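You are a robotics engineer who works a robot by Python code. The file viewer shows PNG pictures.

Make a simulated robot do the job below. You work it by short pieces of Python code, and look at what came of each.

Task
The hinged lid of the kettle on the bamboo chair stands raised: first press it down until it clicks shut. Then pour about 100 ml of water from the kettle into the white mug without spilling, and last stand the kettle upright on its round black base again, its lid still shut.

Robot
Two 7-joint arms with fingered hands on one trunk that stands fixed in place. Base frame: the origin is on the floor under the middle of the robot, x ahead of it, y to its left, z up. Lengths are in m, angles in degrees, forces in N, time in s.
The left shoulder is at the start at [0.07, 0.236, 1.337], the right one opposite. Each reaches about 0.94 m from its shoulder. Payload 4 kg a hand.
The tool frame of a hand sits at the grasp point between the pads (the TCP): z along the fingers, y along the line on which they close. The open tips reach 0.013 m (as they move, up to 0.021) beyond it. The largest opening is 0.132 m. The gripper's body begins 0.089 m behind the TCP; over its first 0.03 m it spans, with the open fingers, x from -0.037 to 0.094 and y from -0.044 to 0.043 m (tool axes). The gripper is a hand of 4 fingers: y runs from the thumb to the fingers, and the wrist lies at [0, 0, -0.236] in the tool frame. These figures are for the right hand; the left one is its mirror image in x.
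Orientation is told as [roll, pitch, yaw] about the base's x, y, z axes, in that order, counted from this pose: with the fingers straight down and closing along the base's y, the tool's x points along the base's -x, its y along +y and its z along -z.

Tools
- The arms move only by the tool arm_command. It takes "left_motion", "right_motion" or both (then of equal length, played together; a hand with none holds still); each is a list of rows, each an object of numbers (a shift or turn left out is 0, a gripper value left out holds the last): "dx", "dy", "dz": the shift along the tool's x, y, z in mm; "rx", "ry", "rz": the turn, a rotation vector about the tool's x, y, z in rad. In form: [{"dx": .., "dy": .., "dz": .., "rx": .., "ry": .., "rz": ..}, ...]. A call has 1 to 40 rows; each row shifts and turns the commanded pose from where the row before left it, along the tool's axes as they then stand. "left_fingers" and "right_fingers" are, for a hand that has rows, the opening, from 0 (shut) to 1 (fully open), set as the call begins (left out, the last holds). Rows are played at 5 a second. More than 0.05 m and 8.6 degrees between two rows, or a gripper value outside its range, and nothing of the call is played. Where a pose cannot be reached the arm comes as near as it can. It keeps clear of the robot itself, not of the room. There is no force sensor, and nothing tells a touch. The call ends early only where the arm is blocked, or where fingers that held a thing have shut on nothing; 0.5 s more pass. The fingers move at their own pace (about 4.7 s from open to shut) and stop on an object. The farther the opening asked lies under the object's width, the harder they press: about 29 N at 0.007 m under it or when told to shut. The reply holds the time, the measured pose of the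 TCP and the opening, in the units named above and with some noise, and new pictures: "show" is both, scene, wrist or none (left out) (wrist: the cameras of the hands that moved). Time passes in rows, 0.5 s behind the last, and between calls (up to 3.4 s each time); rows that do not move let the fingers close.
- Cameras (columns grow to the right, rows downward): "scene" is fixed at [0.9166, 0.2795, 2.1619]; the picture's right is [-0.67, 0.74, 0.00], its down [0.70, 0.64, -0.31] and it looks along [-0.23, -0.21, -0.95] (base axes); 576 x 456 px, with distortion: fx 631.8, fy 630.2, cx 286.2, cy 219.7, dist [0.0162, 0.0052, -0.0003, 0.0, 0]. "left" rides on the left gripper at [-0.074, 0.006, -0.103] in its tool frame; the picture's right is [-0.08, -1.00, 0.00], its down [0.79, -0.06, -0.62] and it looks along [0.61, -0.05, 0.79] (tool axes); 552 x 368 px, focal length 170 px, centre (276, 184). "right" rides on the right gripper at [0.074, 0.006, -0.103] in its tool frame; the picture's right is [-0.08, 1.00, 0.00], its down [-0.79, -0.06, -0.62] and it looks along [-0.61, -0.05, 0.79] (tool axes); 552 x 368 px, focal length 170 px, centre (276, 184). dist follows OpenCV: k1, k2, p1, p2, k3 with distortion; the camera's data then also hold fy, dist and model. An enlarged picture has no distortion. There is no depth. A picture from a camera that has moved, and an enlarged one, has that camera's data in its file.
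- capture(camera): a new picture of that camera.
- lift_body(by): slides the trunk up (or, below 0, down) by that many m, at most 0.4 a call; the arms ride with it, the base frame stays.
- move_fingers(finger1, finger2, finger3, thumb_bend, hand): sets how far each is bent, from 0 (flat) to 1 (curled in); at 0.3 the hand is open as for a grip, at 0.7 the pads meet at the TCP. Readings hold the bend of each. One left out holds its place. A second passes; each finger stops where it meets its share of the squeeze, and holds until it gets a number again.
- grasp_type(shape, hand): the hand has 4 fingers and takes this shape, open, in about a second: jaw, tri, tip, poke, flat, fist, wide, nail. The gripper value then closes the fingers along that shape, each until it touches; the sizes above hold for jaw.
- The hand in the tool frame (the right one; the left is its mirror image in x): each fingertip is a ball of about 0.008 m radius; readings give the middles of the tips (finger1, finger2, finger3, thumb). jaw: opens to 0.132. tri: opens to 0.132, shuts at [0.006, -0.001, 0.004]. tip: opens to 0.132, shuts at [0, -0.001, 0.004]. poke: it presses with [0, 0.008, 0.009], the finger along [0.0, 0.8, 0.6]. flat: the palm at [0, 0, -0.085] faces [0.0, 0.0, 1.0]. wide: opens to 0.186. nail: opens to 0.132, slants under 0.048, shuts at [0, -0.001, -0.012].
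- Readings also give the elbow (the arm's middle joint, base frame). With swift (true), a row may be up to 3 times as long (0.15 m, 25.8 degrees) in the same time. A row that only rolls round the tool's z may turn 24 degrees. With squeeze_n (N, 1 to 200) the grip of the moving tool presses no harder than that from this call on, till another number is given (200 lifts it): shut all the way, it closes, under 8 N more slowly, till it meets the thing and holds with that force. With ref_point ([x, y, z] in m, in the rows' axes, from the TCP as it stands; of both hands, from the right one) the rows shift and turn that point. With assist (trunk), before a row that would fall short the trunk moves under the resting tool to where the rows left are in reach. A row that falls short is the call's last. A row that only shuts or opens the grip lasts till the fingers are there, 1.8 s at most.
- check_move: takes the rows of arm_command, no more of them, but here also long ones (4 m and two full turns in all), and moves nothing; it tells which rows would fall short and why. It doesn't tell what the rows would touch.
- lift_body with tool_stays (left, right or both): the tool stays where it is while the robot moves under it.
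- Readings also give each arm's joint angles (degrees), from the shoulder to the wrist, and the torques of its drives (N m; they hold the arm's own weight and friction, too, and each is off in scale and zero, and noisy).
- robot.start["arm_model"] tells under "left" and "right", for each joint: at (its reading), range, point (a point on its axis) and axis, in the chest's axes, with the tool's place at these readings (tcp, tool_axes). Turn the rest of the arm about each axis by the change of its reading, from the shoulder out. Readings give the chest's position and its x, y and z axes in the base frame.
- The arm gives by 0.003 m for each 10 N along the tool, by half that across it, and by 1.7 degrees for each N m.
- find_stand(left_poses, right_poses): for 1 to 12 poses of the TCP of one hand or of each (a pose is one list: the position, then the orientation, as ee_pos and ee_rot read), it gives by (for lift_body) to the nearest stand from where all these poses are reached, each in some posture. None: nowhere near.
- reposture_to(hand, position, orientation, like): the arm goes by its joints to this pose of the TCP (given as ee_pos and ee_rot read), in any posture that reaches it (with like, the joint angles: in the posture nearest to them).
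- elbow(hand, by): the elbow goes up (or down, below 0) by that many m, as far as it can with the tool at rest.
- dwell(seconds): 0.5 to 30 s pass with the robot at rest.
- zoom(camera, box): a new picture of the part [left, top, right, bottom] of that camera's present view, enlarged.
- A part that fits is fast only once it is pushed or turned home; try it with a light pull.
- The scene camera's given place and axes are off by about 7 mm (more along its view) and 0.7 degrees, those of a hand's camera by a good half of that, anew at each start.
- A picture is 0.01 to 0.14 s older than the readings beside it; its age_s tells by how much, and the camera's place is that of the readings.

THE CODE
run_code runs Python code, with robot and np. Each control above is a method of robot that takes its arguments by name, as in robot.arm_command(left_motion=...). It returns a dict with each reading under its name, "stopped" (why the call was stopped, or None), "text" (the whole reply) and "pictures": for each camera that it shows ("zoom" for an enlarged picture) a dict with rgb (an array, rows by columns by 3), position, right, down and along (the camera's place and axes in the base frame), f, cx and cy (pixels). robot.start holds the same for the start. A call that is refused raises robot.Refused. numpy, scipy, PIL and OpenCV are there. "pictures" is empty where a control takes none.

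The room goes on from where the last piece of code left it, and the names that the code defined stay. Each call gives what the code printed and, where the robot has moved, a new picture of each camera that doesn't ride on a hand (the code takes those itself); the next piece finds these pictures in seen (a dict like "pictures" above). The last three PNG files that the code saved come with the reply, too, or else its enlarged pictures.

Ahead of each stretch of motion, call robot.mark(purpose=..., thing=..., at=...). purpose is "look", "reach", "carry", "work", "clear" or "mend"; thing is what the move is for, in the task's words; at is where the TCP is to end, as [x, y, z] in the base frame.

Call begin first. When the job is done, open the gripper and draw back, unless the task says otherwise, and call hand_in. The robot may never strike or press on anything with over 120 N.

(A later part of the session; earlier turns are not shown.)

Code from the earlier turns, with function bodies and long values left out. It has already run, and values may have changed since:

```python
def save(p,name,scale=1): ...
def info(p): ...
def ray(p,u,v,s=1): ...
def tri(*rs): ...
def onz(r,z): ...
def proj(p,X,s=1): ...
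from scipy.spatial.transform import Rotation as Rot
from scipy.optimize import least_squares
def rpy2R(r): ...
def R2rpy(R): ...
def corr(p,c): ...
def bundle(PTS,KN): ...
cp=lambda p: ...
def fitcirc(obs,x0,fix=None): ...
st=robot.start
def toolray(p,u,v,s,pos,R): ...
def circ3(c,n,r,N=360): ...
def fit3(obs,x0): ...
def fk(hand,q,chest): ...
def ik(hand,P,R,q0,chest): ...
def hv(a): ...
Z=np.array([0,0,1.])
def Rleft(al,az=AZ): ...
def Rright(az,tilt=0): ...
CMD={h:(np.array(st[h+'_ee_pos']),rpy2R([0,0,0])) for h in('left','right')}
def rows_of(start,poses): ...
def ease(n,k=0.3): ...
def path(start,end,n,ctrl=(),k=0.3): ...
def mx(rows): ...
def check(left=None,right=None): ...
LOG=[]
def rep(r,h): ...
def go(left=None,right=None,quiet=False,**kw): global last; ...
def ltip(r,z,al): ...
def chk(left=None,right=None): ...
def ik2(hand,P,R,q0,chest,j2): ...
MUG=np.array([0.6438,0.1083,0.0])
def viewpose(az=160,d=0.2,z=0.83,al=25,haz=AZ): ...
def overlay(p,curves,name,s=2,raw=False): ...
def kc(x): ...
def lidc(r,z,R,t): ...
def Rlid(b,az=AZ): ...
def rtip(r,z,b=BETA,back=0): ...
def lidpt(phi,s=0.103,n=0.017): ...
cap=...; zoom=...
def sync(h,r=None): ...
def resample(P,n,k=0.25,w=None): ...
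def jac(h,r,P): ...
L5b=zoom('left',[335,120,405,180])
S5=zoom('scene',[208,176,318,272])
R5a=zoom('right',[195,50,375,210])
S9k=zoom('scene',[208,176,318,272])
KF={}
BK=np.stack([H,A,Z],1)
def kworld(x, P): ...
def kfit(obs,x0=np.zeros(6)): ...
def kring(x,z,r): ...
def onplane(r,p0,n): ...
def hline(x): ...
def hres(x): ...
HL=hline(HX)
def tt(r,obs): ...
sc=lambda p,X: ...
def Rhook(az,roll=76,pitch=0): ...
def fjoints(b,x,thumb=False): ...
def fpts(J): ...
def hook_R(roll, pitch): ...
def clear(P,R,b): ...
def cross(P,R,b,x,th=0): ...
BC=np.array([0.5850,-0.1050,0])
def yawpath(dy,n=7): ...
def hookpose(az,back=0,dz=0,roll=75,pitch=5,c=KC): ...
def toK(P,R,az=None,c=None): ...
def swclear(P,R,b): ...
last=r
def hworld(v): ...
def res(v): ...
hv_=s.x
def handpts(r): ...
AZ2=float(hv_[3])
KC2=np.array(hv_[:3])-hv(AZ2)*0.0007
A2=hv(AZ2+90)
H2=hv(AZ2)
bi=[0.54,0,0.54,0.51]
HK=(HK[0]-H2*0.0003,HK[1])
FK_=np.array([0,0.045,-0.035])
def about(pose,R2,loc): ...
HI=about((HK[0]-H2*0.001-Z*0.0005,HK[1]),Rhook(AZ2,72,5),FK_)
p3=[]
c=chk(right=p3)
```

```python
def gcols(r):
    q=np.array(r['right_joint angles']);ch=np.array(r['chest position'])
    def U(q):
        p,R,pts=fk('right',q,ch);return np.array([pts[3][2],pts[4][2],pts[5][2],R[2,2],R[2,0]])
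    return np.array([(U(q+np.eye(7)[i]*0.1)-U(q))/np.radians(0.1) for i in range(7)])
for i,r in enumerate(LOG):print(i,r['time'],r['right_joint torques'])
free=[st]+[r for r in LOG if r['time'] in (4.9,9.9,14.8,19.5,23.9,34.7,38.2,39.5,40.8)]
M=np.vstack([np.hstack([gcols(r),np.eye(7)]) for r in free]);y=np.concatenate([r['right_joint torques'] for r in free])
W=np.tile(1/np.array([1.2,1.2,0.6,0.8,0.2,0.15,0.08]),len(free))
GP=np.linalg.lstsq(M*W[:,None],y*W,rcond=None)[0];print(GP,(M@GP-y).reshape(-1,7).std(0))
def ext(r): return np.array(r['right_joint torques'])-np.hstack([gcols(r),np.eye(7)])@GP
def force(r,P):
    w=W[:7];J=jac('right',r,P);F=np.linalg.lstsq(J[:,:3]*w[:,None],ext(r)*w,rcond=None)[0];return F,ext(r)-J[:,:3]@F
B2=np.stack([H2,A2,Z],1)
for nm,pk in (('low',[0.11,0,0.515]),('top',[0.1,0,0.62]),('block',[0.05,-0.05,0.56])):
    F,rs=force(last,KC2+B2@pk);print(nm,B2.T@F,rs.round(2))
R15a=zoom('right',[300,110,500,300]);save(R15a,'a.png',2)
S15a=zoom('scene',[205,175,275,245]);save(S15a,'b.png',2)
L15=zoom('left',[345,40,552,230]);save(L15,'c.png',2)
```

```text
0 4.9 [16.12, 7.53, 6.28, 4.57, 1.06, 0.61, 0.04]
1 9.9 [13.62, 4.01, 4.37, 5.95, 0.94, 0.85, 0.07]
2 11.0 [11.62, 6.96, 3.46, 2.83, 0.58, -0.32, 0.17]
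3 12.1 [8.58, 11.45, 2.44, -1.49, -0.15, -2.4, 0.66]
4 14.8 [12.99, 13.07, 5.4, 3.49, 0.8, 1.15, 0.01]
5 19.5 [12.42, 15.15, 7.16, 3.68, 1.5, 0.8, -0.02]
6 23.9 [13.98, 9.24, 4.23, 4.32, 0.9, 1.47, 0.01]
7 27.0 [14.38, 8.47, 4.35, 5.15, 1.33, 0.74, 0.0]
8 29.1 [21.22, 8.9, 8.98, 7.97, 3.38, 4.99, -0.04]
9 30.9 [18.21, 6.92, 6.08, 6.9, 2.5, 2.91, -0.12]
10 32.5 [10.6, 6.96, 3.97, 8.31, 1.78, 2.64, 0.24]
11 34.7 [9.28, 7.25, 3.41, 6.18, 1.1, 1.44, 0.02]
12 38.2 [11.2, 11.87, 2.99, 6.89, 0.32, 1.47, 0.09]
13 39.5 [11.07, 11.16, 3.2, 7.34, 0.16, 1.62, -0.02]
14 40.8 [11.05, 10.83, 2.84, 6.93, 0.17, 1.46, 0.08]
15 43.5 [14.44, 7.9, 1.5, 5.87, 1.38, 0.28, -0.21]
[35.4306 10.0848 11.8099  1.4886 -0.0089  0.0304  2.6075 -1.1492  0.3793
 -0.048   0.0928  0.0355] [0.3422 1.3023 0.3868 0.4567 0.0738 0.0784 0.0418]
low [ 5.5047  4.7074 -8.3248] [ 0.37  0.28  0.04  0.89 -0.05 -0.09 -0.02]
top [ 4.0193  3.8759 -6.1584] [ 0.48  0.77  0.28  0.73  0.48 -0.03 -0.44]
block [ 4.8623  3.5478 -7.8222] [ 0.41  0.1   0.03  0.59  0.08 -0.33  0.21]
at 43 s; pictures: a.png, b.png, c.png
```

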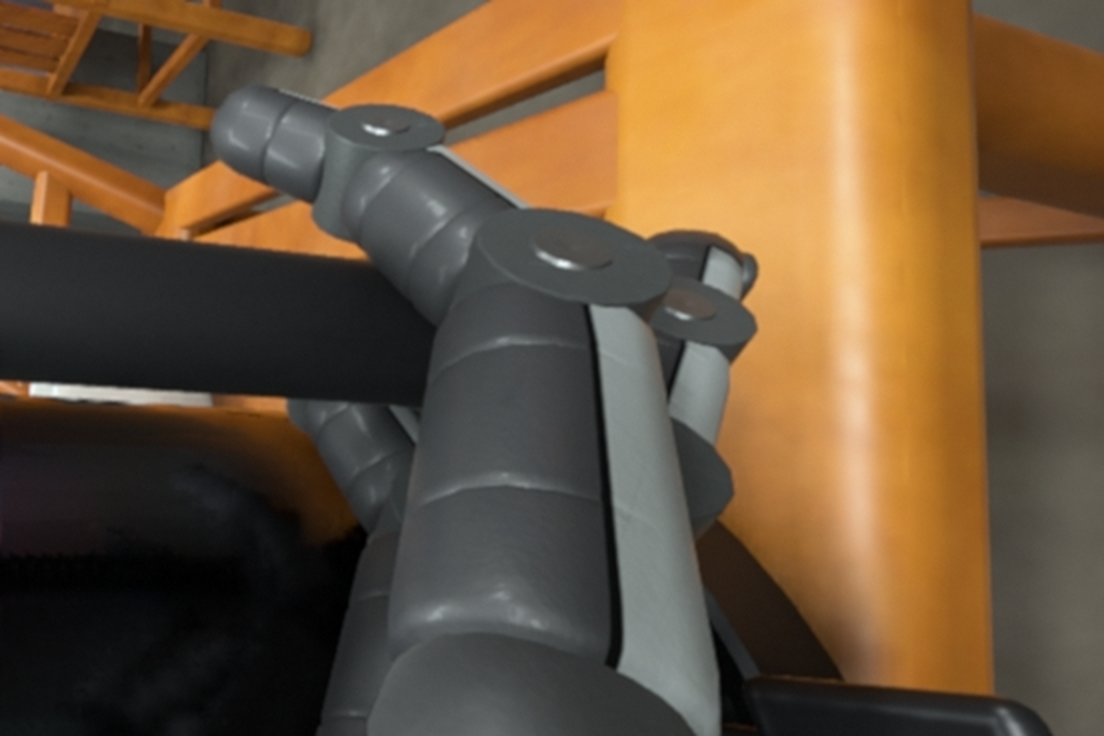

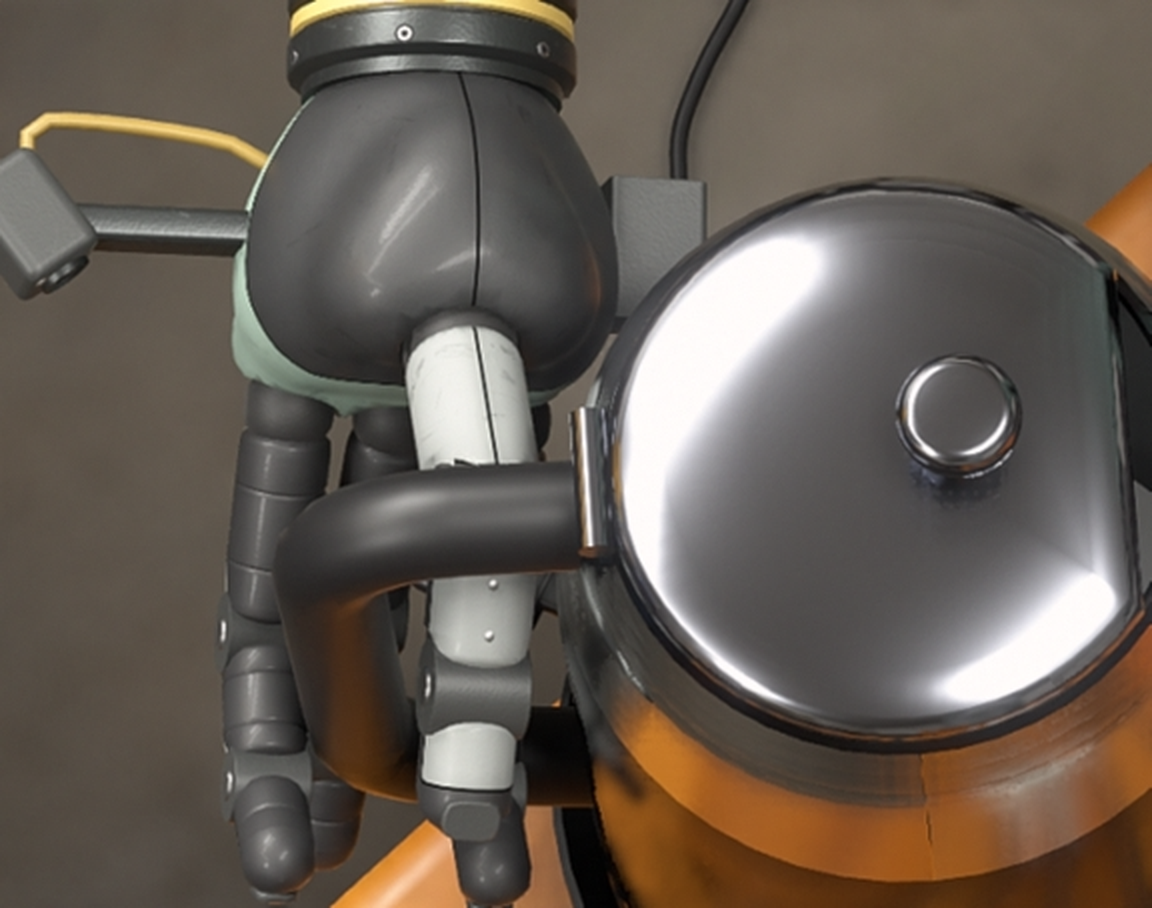

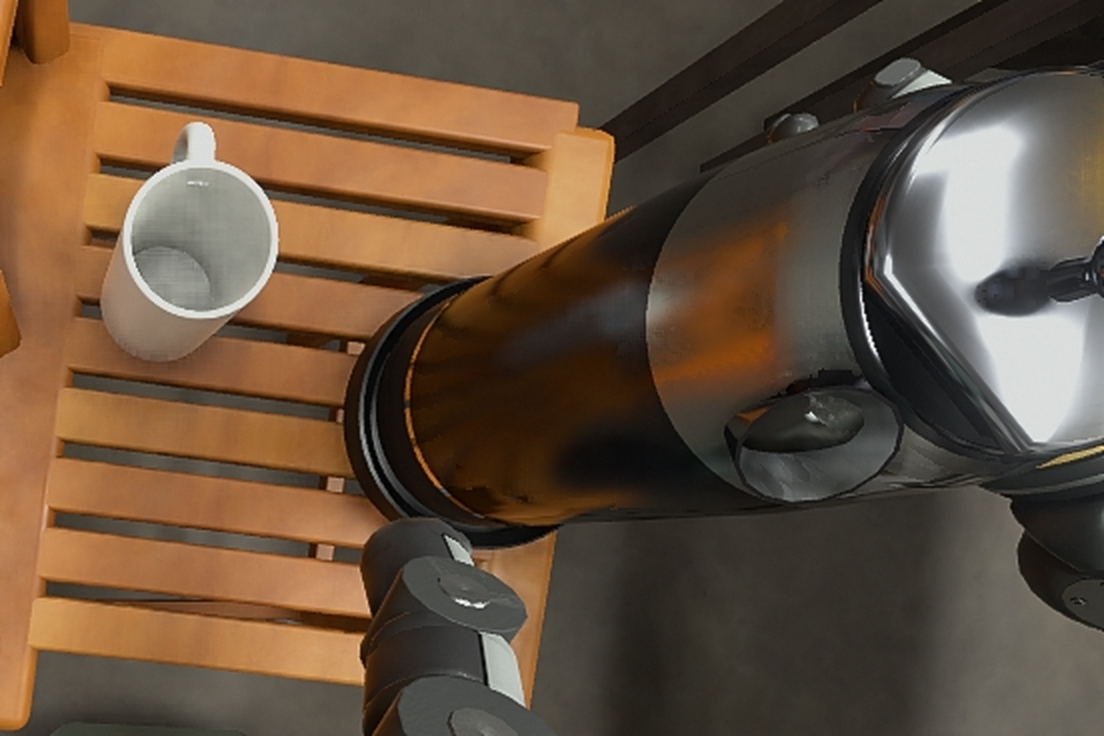

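```python
robot.mark(purpose='reach',thing='the kettle',at=HI[0].tolist())
r=robot.move_fingers(thumb_bend=0.37,hand='right');last=r;LOG.append(r);rep(r,'right');print(r['right_fingertips'])
def wrench(r,P=None,B=None):
    P=np.array(r['right_ee_pos']) if P is None else P;B=B2 if B is None else B
    w=W[:7];J=jac('right',r,P);Mx=np.vstack([J*w[:,None],np.diag([1/20]*3+[1/1.5]*3)])
    F=np.linalg.lstsq(Mx,np.r_[ext(r)*w,np.zeros(6)],rcond=None)[0];return (B.T@F[:3]).round(1),(B.T@F[3:]).round(2)
print(ext(r),wrench(r))
R16=cap('right');save(R16,'a.png',2)
S16=zoom('scene',[200,170,310,270]);save(S16,'b.png',2)
```

```text
right t 44.8 pos [ 0.6865 -0.1514  0.5631] err mm [0.1 2.  1.1] rot err [-0.08 -0.22  0.21] gap 0.0878 bend [0.54, 0.0, 0.54, 0.37]
  q [19.0, 13.7, -1.2, 50.9, -48.8, 18.0, 156.7] tau [14.25, 8.85, 1.74, 6.38, 0.48, 1.16, -0.05] chest [0.0017, 0.0004, 1.0461] stopped None
[[0.0233, 0.0338, 0.0051], [0.0002, 0.1038, -0.013], [-0.0228, 0.0336, 0.0055], [-0.0001, -0.0666, 0.0042]]
[-0.9833  2.405   0.5691 -0.9485  0.7569 -0.4083 -0.0939] (array([ 2.3, -1.6, -2. ]), array([ 0.03, -0.09,  0.05]))
at 45 s; pictures: scene, a.png, b.png
```

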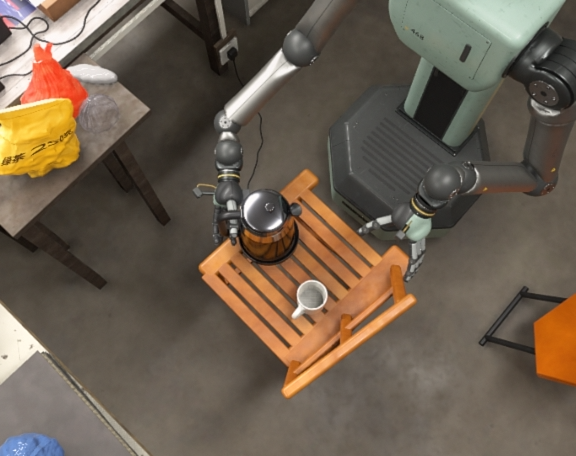

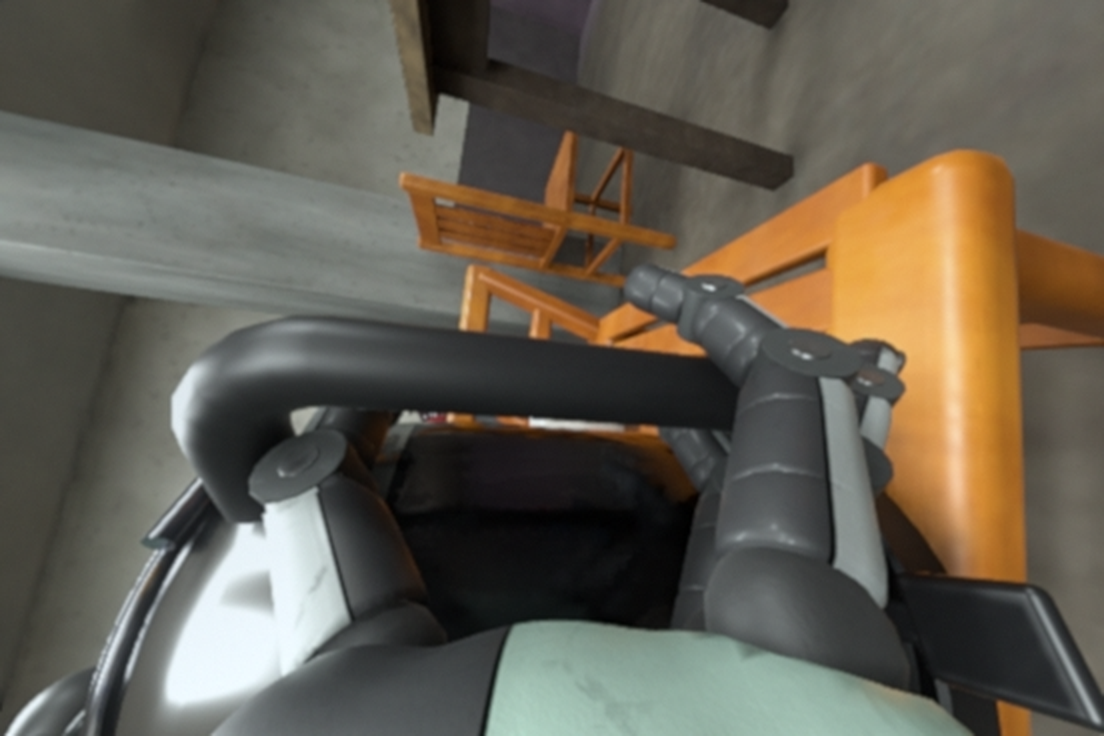

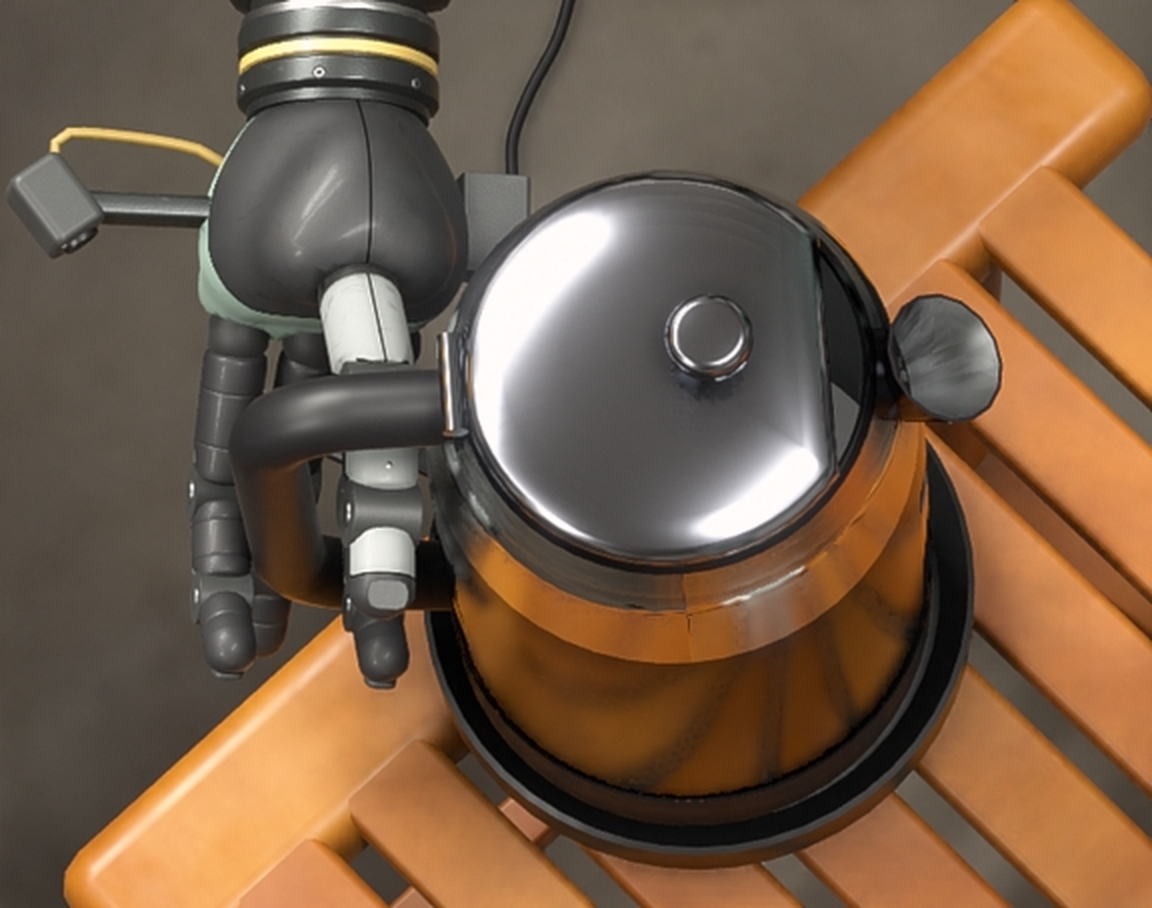

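```python
CMD['right']=(CMD['right'][0]+np.array([0.0003,0.001,0]),CMD['right'][1])
HI2=CMD['right']
e1=about(HI2,Rhook(AZ2,79,5),np.array([0,0.028,-0.035]));e1=(e1[0]+Z*0.011,e1[1])
ps=path(HI2,e1,7,k=0.4)
c=chk(right=ps);print(c)
if 'short' not in c:
    robot.mark(purpose='carry',thing='the kettle',at=e1[0].tolist())
    r=go(right=ps);print(r['right_fingertips'],wrench(r))
    R17=cap('right');save(R17,'a.png',2)
    S17=zoom('scene',[200,170,310,270]);save(S17,'b.png',2)
    L17=zoom('left',[345,40,552,230]);save(L17,'c.png',2)
```

```text
every row is in reach
right t 46.6 pos [ 0.6888 -0.1564  0.5734] err mm [-0.2 -1.6 -0.5] rot err [ 0.62  0.49 -1.91] gap 0.0793 bend [0.57, 0.02, 0.54, 0.4]
  q [19.2, 10.5, 7.7, 50.4, -55.0, 13.1, 155.6] tau [22.79, 4.08, 2.07, 11.92, -1.75, 5.33, 1.06] chest [0.0038, -0.0015, 1.0477] stopped None
[[0.0236, 0.0295, 0.0032], [-0.0007, 0.1022, -0.0126], [-0.023, 0.0356, 0.0047], [-0.0003, -0.0613, 0.0029]] (array([-0.1,  0.4, 11.4]), array([1.16, 1.01, 0.03]))
at 47 s; pictures: scene, a.png, b.png, c.png
```

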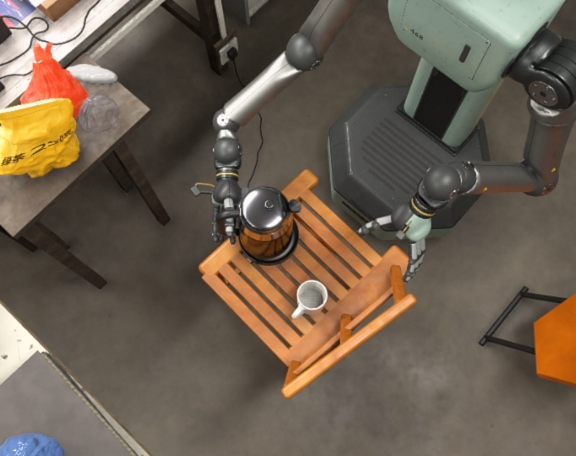

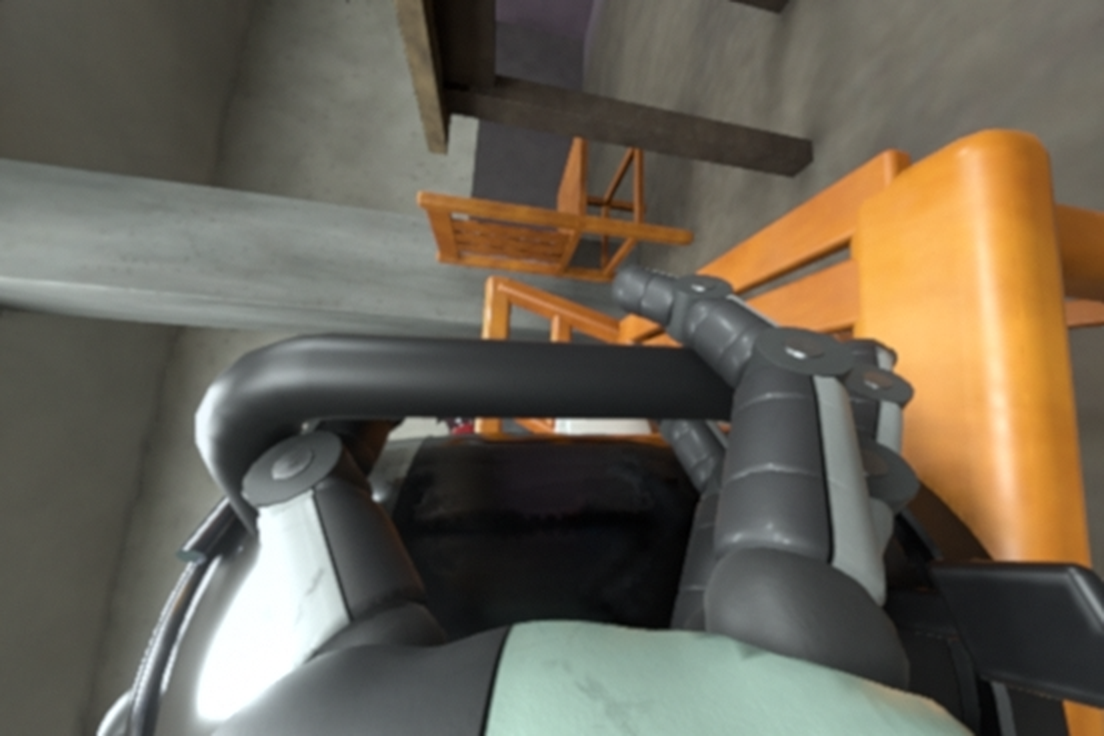

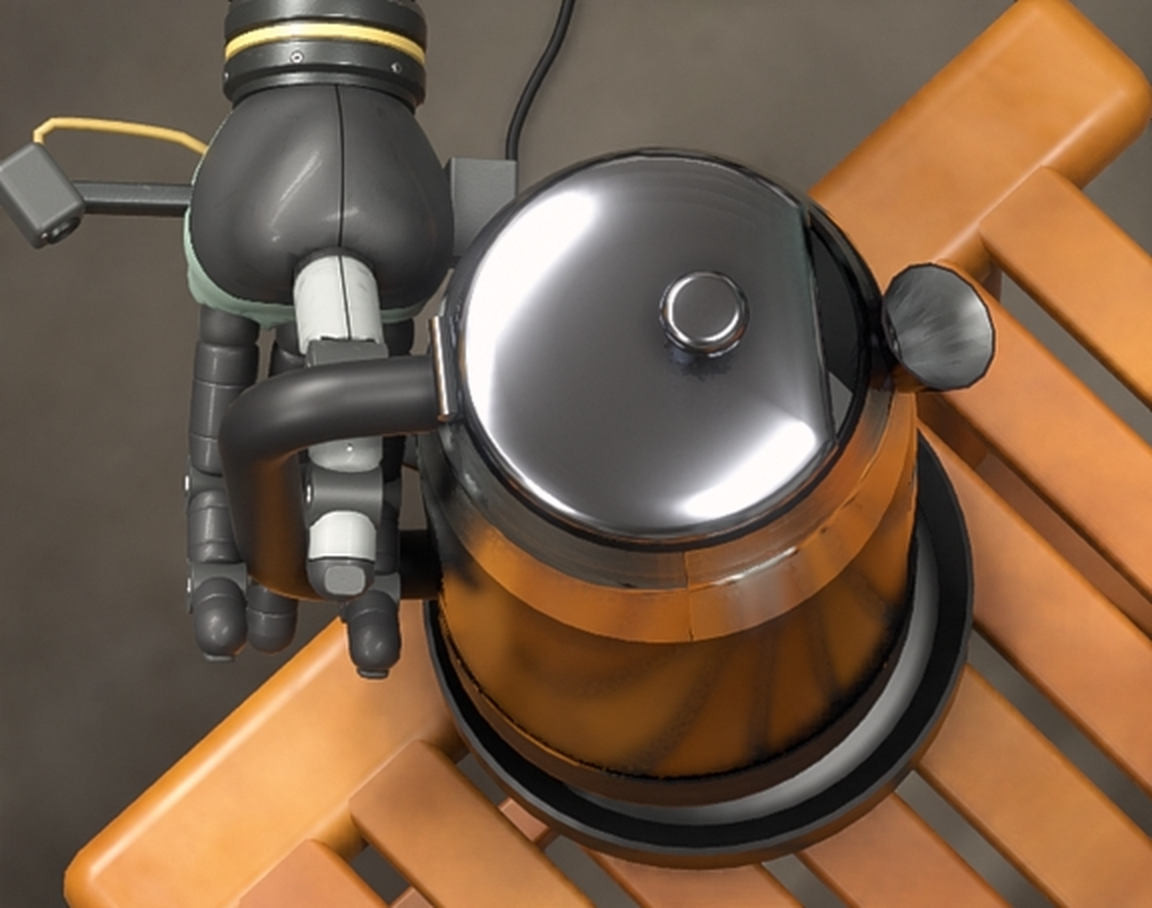

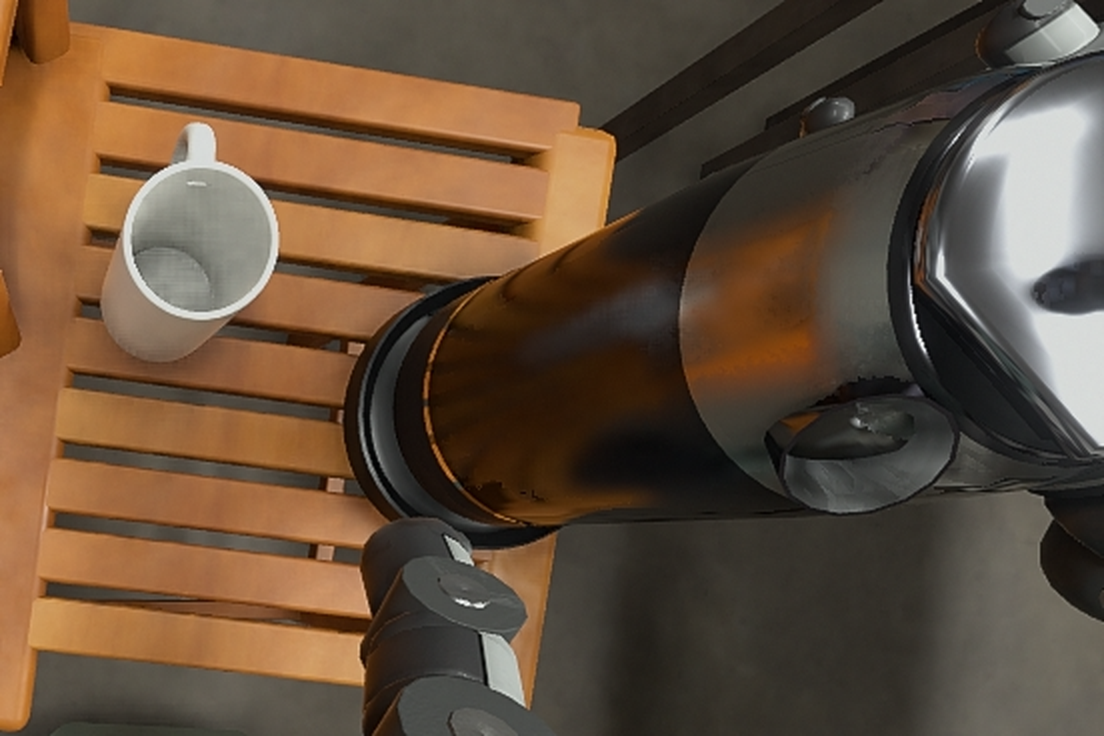

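```python
x17,e=kfit([('knob',S17,704,311),('spout',S17,940,327),('spout',L17,869,452),('hingeN',S17,436,319),('hingeF',S17,446,418),('hbot',S17,270,560),('sw',R17,1030,630)][:6],np.r_[0,0,0,0,0,np.radians(-18)])
print(x17[:3],np.degrees(x17[3:]),e)
def kpose(x): # origin on the axis at z=0 of kettle coordinates
    R=BK@Rot.from_rotvec(x[3:]).as_matrix();return kworld(x,[0,0,0])[0],R
o,R=kpose(x17);print('axis in H2,A2',B2.T@R[:,2],'az',np.degrees(np.arctan2(R[1,0],R[0,0])),'bottom',kworld(x17,[0,0,0.438]))
overlay(L17,[kring(x17,0.471,0.073),kring(x17,0.438,0.073),kring(x17,0.614,0.0696)],'a.png')
overlay(R17,[kworld(x17,HL),kworld(x17,[KF['sw'],KF['hingeN']]),kring(x17,0.614,0.0696),kring(x17,0.438,0.073)],'b.png')
# volume against tilt, for both possible outlets
g=np.stack(np.meshgrid(np.arange(-0.07,0.0701,0.001),np.arange(0.0005,0.07,0.001),np.arange(0.4705,0.666,0.001),indexing='ij'),-1).reshape(-1,3)
g=g[np.hypot(g[:,0],g[:,1])<np.interp(g[:,2],[0.47,0.614,0.648,0.666],[0.0695,0.067,0.061,0.054])]
def vol(t,lip):
    n=np.array([np.sin(np.radians(t)),0,np.cos(np.radians(t))]);return ((g-lip)@n<0).sum()*2e-3
LIP=np.array([-0.0925,-0.0005,0.647]);RIM=np.array([-0.055,0,0.666])
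for t in range(56,88,3):print(t,round(vol(t,LIP)),round(vol(t,RIM)))
print('now',(g[:,2]<0.4893).sum()*2e-3)
```

```text
[ 0.007  -0.0025  0.012 ] [  0.3048  -1.7064 -15.7105] 1.3056093911158473
axis in H2,A2 [-0.0273 -0.0127  0.9995] az -40.71931674406273 bottom [[ 0.5946 -0.1109  0.4501]]
56 685 1642
59 550 1495
62 428 1337
65 319 1179
68 224 1024
71 144 874
74 80 731
77 33 595
80 6 468
83 0 350
86 0 242
now 286.978
at 47 s; pictures: a.png, b.png
```

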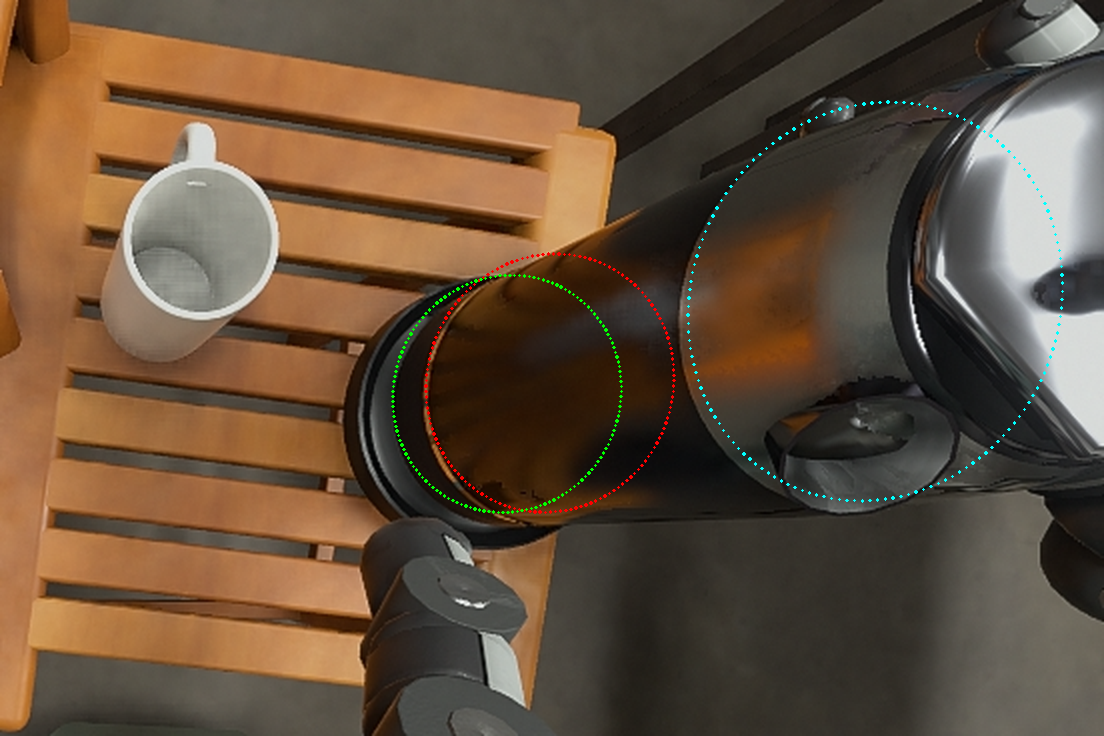

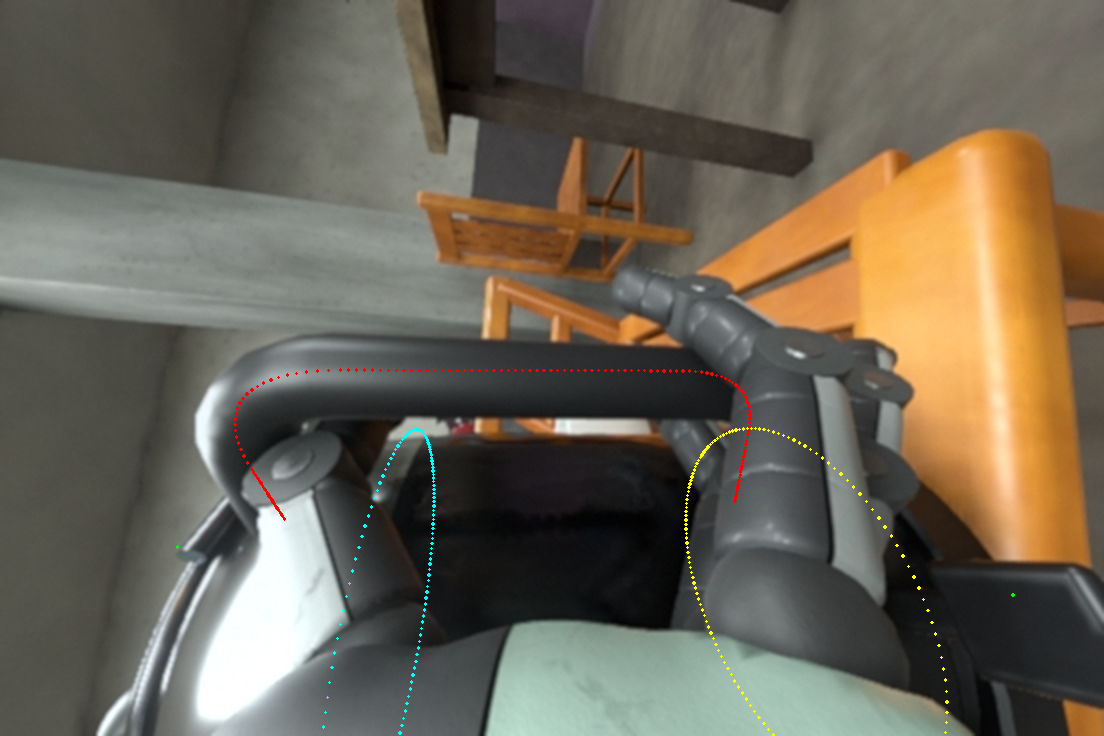

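```python
def Rket(az,tilt,side=0):
    return np.stack([hv(az),hv(az+90),Z],1)@Rot.from_euler('y',-tilt,degrees=True).as_matrix()@Rot.from_euler('z',side,degrees=True).as_matrix()
def kangles(R):
    ax=R[:,2];az=np.degrees(np.arctan2(-ax[1],-ax[0]));t=np.degrees(np.arccos(ax[2]))
    return np.round([az,t,np.degrees(Rot.from_matrix(Rket(az,t).T@R).as_rotvec()[2])],2)
def setrel(x):
    global REL,KNOW
    o,R=kpose(x);lip=o+R@LIP;P,Q=CMD['right'];REL=(R.T@(P-lip),R.T@Q);KNOW=(lip,R)
def hand_of(lip,R): return (lip+R@REL[0],R@REL[1])
tt_=np.linspace(0,2*np.pi,48)
KP=np.vstack([np.stack([r*np.cos(tt_),r*np.sin(tt_),z+0*tt_],1) for z in np.linspace(0.438,0.666,30) for r in [np.interp(z,[0.44,0.47,0.614,0.648,0.666],[0.073,0.073,0.0696,0.0637,0.058])]]+[np.linspace(LIP,[-0.069,0,0.622],8),[KF['sw']]])
def kclear(lip,R):
    X=(KP-LIP)@R.T+lip;d=X-MUG
    dm=np.hypot(np.maximum(np.hypot(d[:,0],d[:,1])-0.04,0),np.maximum(X[:,2]-0.518,0)).min()
    mh=MUG+hv(-5)*0.06;d=X-mh;dh=np.hypot(np.maximum(np.hypot(d[:,0],d[:,1])-0.018,0),np.maximum(X[:,2]-0.512,0)).min()
    d=X-BC;db=np.hypot(np.maximum(np.hypot(d[:,0],d[:,1])-0.087,0),np.maximum(X[:,2]-0.445,0)).min()
    return (np.array([dm,dh,db,X[:,2].min()-0.423])*1000).round(0)
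MUG=np.array([0.6445,0.1076,0])
setrel(x17);REL_UP=REL;CMD_UP=CMD['right']
PAZ=-48
tgt=(MUG+hv(PAZ)*0.02+Z*0.59,Rket(PAZ,50))
n=22;S=ease(n,0.4);kp=[]
rv=Rot.from_matrix(KNOW[1].T@tgt[1]).as_rotvec()
for (P,_),s_ in zip(path(KNOW,tgt,n,ctrl=[KNOW[0]+Z*0.05,tgt[0]+Z*0.045+np.array([-0.015,-0.035,0])],k=0.4),S):
    u=s_**1.5;kp.append((P,KNOW[1]@Rot.from_rotvec(rv*u).as_matrix()))
ps=[hand_of(*k) for k in kp]
for k,p in zip(kp,ps):print(k[0],p[0],kclear(*k))
c=chk(right=ps+[hand_of(MUG+hv(PAZ)*0.01+Z*0.54,Rket(PAZ,75)),hand_of(MUG+hv(PAZ)*0.01+Z*0.54,Rket(PAZ,92))]);print(c,mx(rows_of(CMD['right'],ps)))
```

```text
[ 0.5184 -0.0485  0.6572] [ 0.6891 -0.1548  0.5748] [111. 149.   4.  26.]
[ 0.5186 -0.0484  0.6596] [ 0.6893 -0.1549  0.5776] [111. 149.   6.  28.]
[ 0.5193 -0.0477  0.663 ] [ 0.6903 -0.1548  0.5824] [111. 149.  10.  32.]
[ 0.5211 -0.0462  0.6668] [ 0.6926 -0.1543  0.5886] [111. 147.  14.  36.]
[ 0.5245 -0.0432  0.6702] [ 0.6968 -0.1529  0.5959] [109. 144.  18.  40.]
[ 0.5299 -0.0385  0.6726] [ 0.7031 -0.1502  0.6037] [106. 140.  21.  43.]
[ 0.5375 -0.0319  0.6734] [ 0.7117 -0.1461  0.6115] [103. 134.  24.  46.]
[ 0.547  -0.0235  0.6723] [ 0.7222 -0.1404  0.619 ] [ 98. 126.  25.  47.]
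[ 0.558  -0.0135  0.6694] [ 0.7341 -0.1333  0.6258] [ 94. 118.  25.  47.]
[ 0.57   -0.0026  0.6648] [ 0.7465 -0.1251  0.6321] [ 89. 109.  24.  46.]
[0.5825 0.009  0.6588] [ 0.7591 -0.1159  0.6379] [ 85. 101.  22.  44.]
[0.5952 0.021  0.6516] [ 0.7713 -0.106   0.6434] [82. 94. 21. 42.]
[0.6077 0.0332 0.6435] [ 0.7827 -0.0955  0.6487] [79. 87. 22. 41.]
[0.6197 0.0453 0.6348] [ 0.7929 -0.0846  0.6541] [77. 81. 28. 39.]
[0.6305 0.0567 0.6258] [ 0.8011 -0.0736  0.6594] [75. 76. 39. 39.]
[0.6395 0.0668 0.617 ] [ 0.807  -0.0632  0.6646] [73. 71. 52. 39.]
[0.6465 0.0753 0.6091] [ 0.8105 -0.0539  0.6696] [71. 68. 63. 40.]
[0.6516 0.082  0.6024] [ 0.8119 -0.0459  0.6741] [69. 65. 72. 42.]
[0.6548 0.0869 0.597 ] [ 0.8118 -0.0396  0.678 ] [67. 63. 78. 44.]
[0.6567 0.0903 0.5931] [ 0.811 -0.035  0.681] [66. 61. 82. 46.]
[0.6576 0.0921 0.5908] [ 0.8102 -0.0322  0.6829] [65. 60. 85. 47.]
[0.6579 0.0927 0.59  ] [ 0.8099 -0.0313  0.6835] [65. 60. 86. 48.]
every row is in reach (np.float64(16.67430178885923), np.float64(3.8865315460199814))
at 47 s; pictures: scene
```

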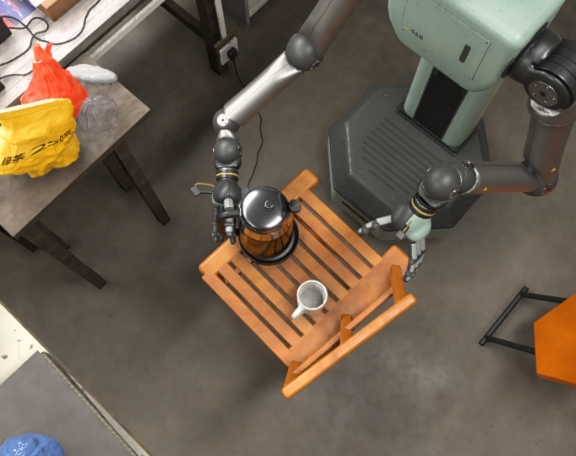

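```python
MBOX=[272,66,364,132]
LM0=zoom('left',MBOX);SM0=zoom('scene',[266,258,356,338])
tgt=(MUG+hv(PAZ)*0.016+Z*0.575,Rket(PAZ,56))
n=24;S=ease(n,0.4);kp=[]
rv=Rot.from_matrix(KNOW[1].T@tgt[1]).as_rotvec()
for (P,_),s_ in zip(path(KNOW,tgt,n,ctrl=[KNOW[0]+Z*0.055,tgt[0]+Z*0.045+np.array([-0.015,-0.035,0])],k=0.4),S):
    u=s_**1.5;kp.append((P,KNOW[1]@Rot.from_rotvec(rv*u).as_matrix()))
ps=[hand_of(*k) for k in kp];print(np.min([kclear(*k) for k in kp[3:]],0))
c=chk(right=ps);print(c)
if 'short' not in c:
    robot.mark(purpose='carry',thing='the kettle',at=ps[-1][0].tolist())
    r=go(right=ps);print(r['right_fingertips'],wrench(r))
    R18=cap('right');save(R18,'a.png',2)
    S18=zoom('scene',[185,225,345,355]);save(S18,'b.png',2)
    L18=zoom('left',[270,0,510,160]);save(L18,'c.png',2)
```

```text
[57. 54. 13. 35.]
every row is in reach
right t 52.4 pos [ 0.8002 -0.0218  0.6895] err mm [ 0.3 -1.5  1.3] rot err [-0.03  0.07 -0.02] gap 0.0972 bend [0.54, 0.0, 0.61, 0.35]
  q [28.5, -0.2, -9.5, 54.9, -25.1, 10.9, 116.0] tau [27.91, -6.8, 1.42, 14.59, -0.01, 5.48, 0.31] chest [0.0042, 0.0, 1.0469] stopped None
[[0.0227, 0.0339, 0.0059], [-0.0002, 0.1043, -0.0129], [-0.0228, 0.0226, 0.0035], [-0.0002, -0.0763, 0.0001]] (array([-1.1,  6. ,  8.4]), array([ 1.99,  0.01, -0.65]))
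at 52 s; pictures: scene, a.png, b.png, c.png
```

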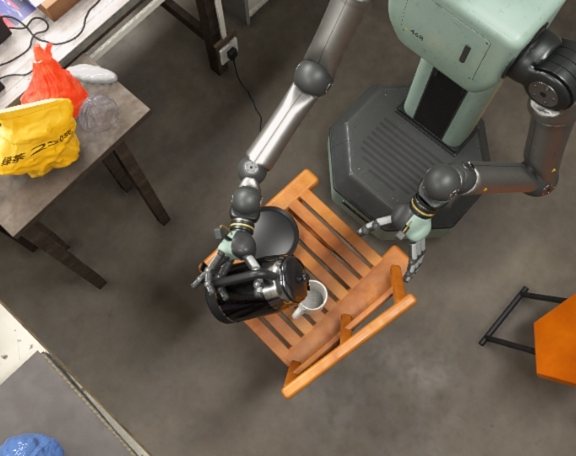

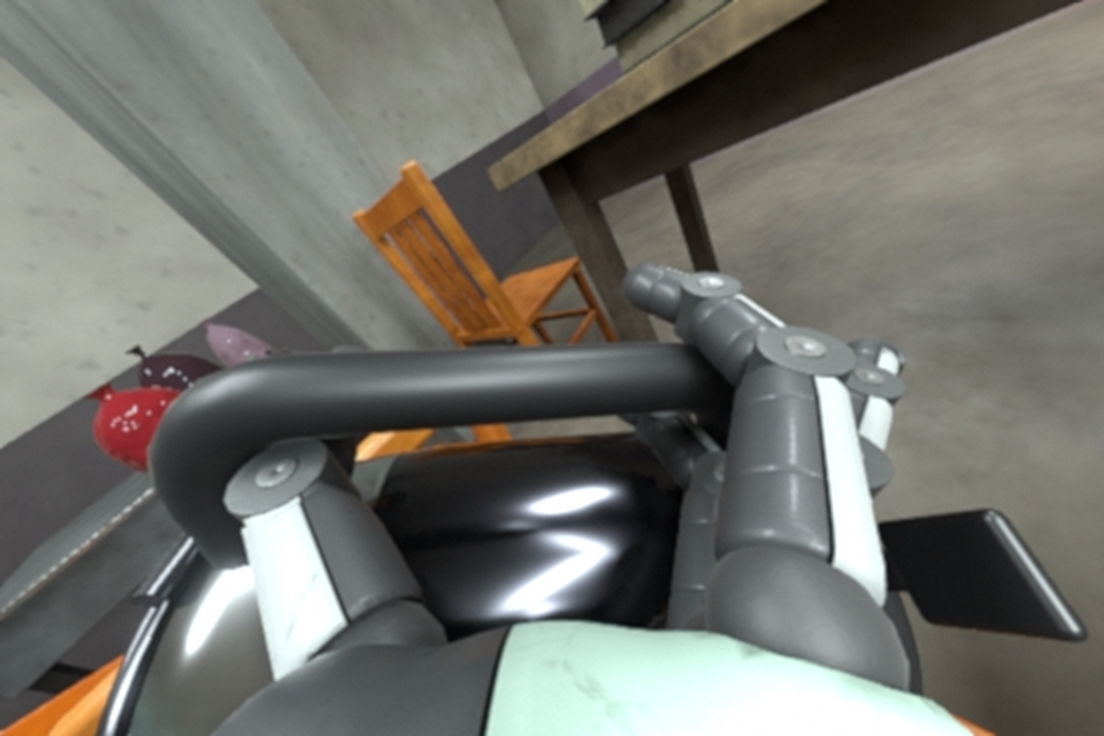

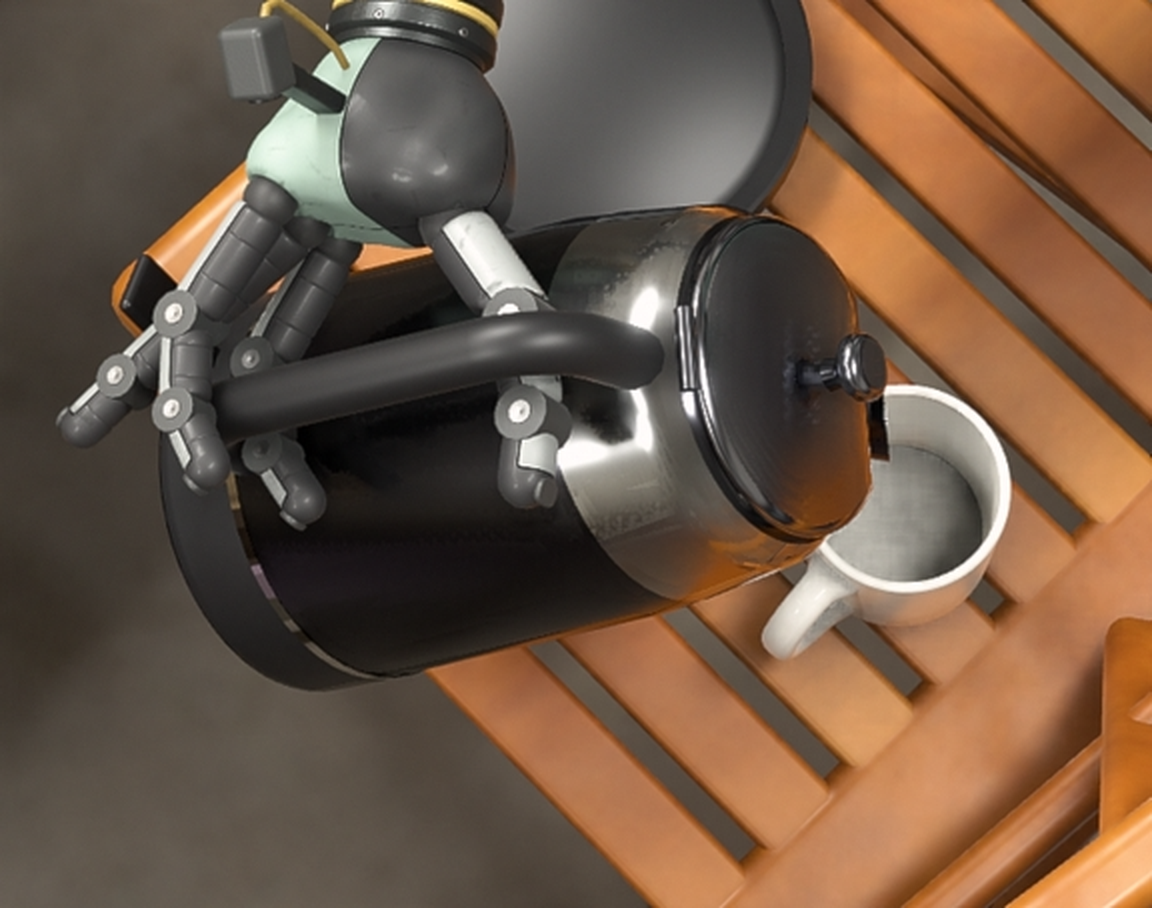

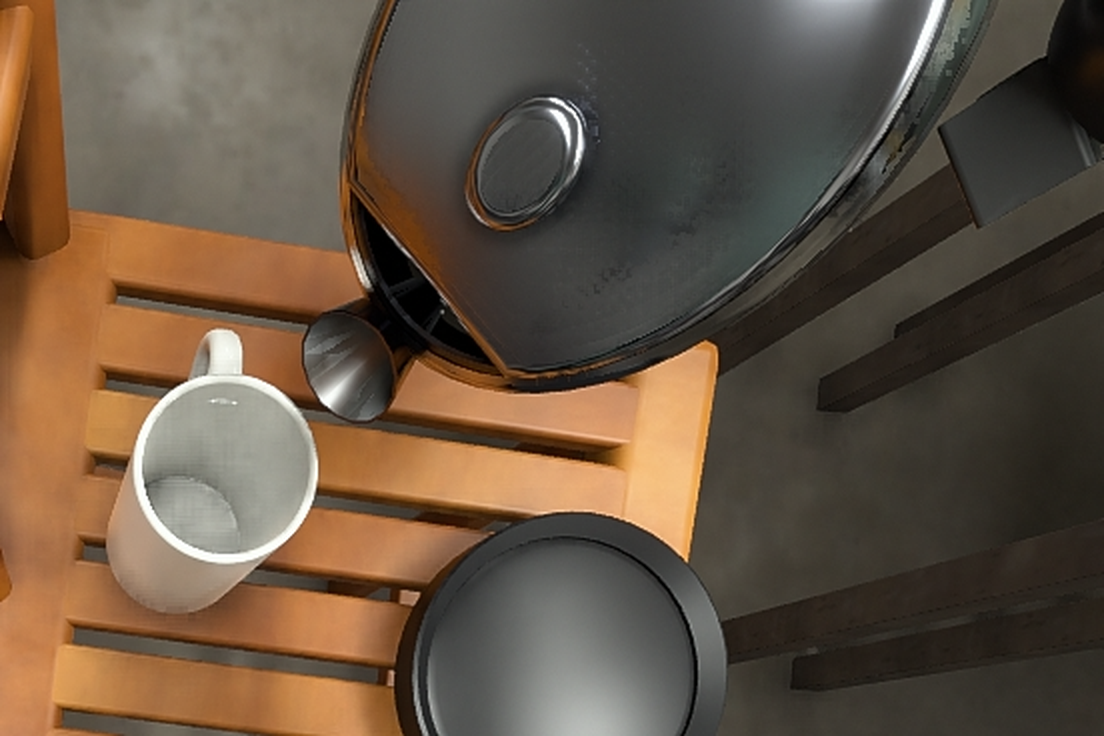

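```python
KF['cutN']=kc(tri(ray(cp(S5),712,150,2),ray(cp(L5b),667,620,2),ray(cp(R5a),326,318,2))[0])
KF['cutF']=kc(tri(ray(cp(S5),808,376,2),ray(cp(L5b),403,478,2),ray(cp(R5a),333,108,2))[0]);print(KF['cutN'],KF['cutF'])
def kfit2(pts,rings=(),tube=(),x0=None,verbose=True):
    PRs=[(KF[n],*ray(cp(p),u,v,2)) for n,p,u,v in pts]
    RRs=[(z,rr,[ray(cp(p),u,v,2) for u,v in uv]) for z,rr,p,uv in rings]
    TRs=[ray(cp(p),u,v,2) for p,uv in tube for u,v in uv]
    t=np.linspace(0,2*np.pi,1500)
    def res(x):
        r=[np.cross(kworld(x,P)[0]-o,d)*1000 for P,o,d in PRs]
        for z,rr,rs in RRs:
            L=kworld(x,np.stack([rr*np.cos(t),rr*np.sin(t)-0.001,z+0*t],1));r.append([np.linalg.norm(np.cross(L-o,d),axis=1).min()*700 for o,d in rs])
        if TRs:
            L=kworld(x,HL);r.append([(np.linalg.norm(np.cross(L-o,d),axis=1).min()-0.0105)*700 for o,d in TRs])
        return np.concatenate(r)
    s=least_squares(res,x0,x_scale=[1e-3]*3+[1e-2]*3,diff_step=None)
    o,R=kpose(s.x);lip=o+R@LIP;Bp=np.stack([hv(PAZ),hv(PAZ+90),Z],1)
    if verbose:print('az,tilt,side',kangles(R),'lip rel mug',Bp.T@(lip-MUG),'rim',Bp.T@(o+R@RIM-MUG),'res',np.abs(s.fun).max().round(1),s.fun.std().round(2))
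    return s.x
def x_of(lip,R):
    rv=Rot.from_matrix(BK.T@R).as_rotvec();x=np.r_[0,0,0,rv];x[:3]=BK.T@(lip-kworld(x,LIP)[0]);return x
x18=kfit2([('knob',S18,868,366),('knob',L18,524,160),('hingeN',S18,682,307),('hingeF',S18,691,390),('spout',L18,348,366),('cutF',L18,352,183),('cutN',L18,508,376),('hingeN',R18,148,598)],
 rings=[(0.471,0.073,S18,[(236,480),(259,570),(303,637),(348,669)]),(0.614,0.0696,S18,[(553,290),(577,240),(562,470),(600,550),(660,598)])],
 tube=[(S18,[(230,383),(350,350),(480,317),(240,441),(360,410),(490,379)]),(R18,[(400,349),(550,345),(680,344),(400,429),(550,419),(680,411),(150,450),(185,535)])],x0=x_of(*tgt))
S18b=zoom('scene',[215,195,315,275]);save(S18b,'a.png',2)
print('base',fitcirc([(L18,[(565,513),(640,528),(700,580),(727,670),(480,545),(430,600),(411,680)]),(S9k,[(640,832),(750,809),(843,748),(899,660),(916,560),(520,814),(417,748),(366,665)])],[0.585,-0.104,0.445,0.085]))
print('base in',fitcirc([(L18,[(560,537),(630,556),(680,610),(696,680),(490,563),(445,615),(428,680)]),(S9k,[(640,795),(520,773),(440,720),(393,640),(760,760),(840,690),(880,590)])],[0.585,-0.104,0.44,0.075]))
```

```text
[-0.0442 -0.0352  0.668 ] [-0.0441  0.0343  0.6666]
az,tilt,side [-43.57  53.86   0.18] lip rel mug [ 0.0067 -0.0146  0.5795] rim [ 0.0134 -0.0135  0.621 ] res 5.1 1.14
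base (array([ 0.5831, -0.1076,  0.4422,  0.0876]), np.float64(1.0))
base in (array([ 0.5828, -0.1084,  0.4359,  0.0759]), np.float64(0.7))
at 52 s; pictures: a.png
```

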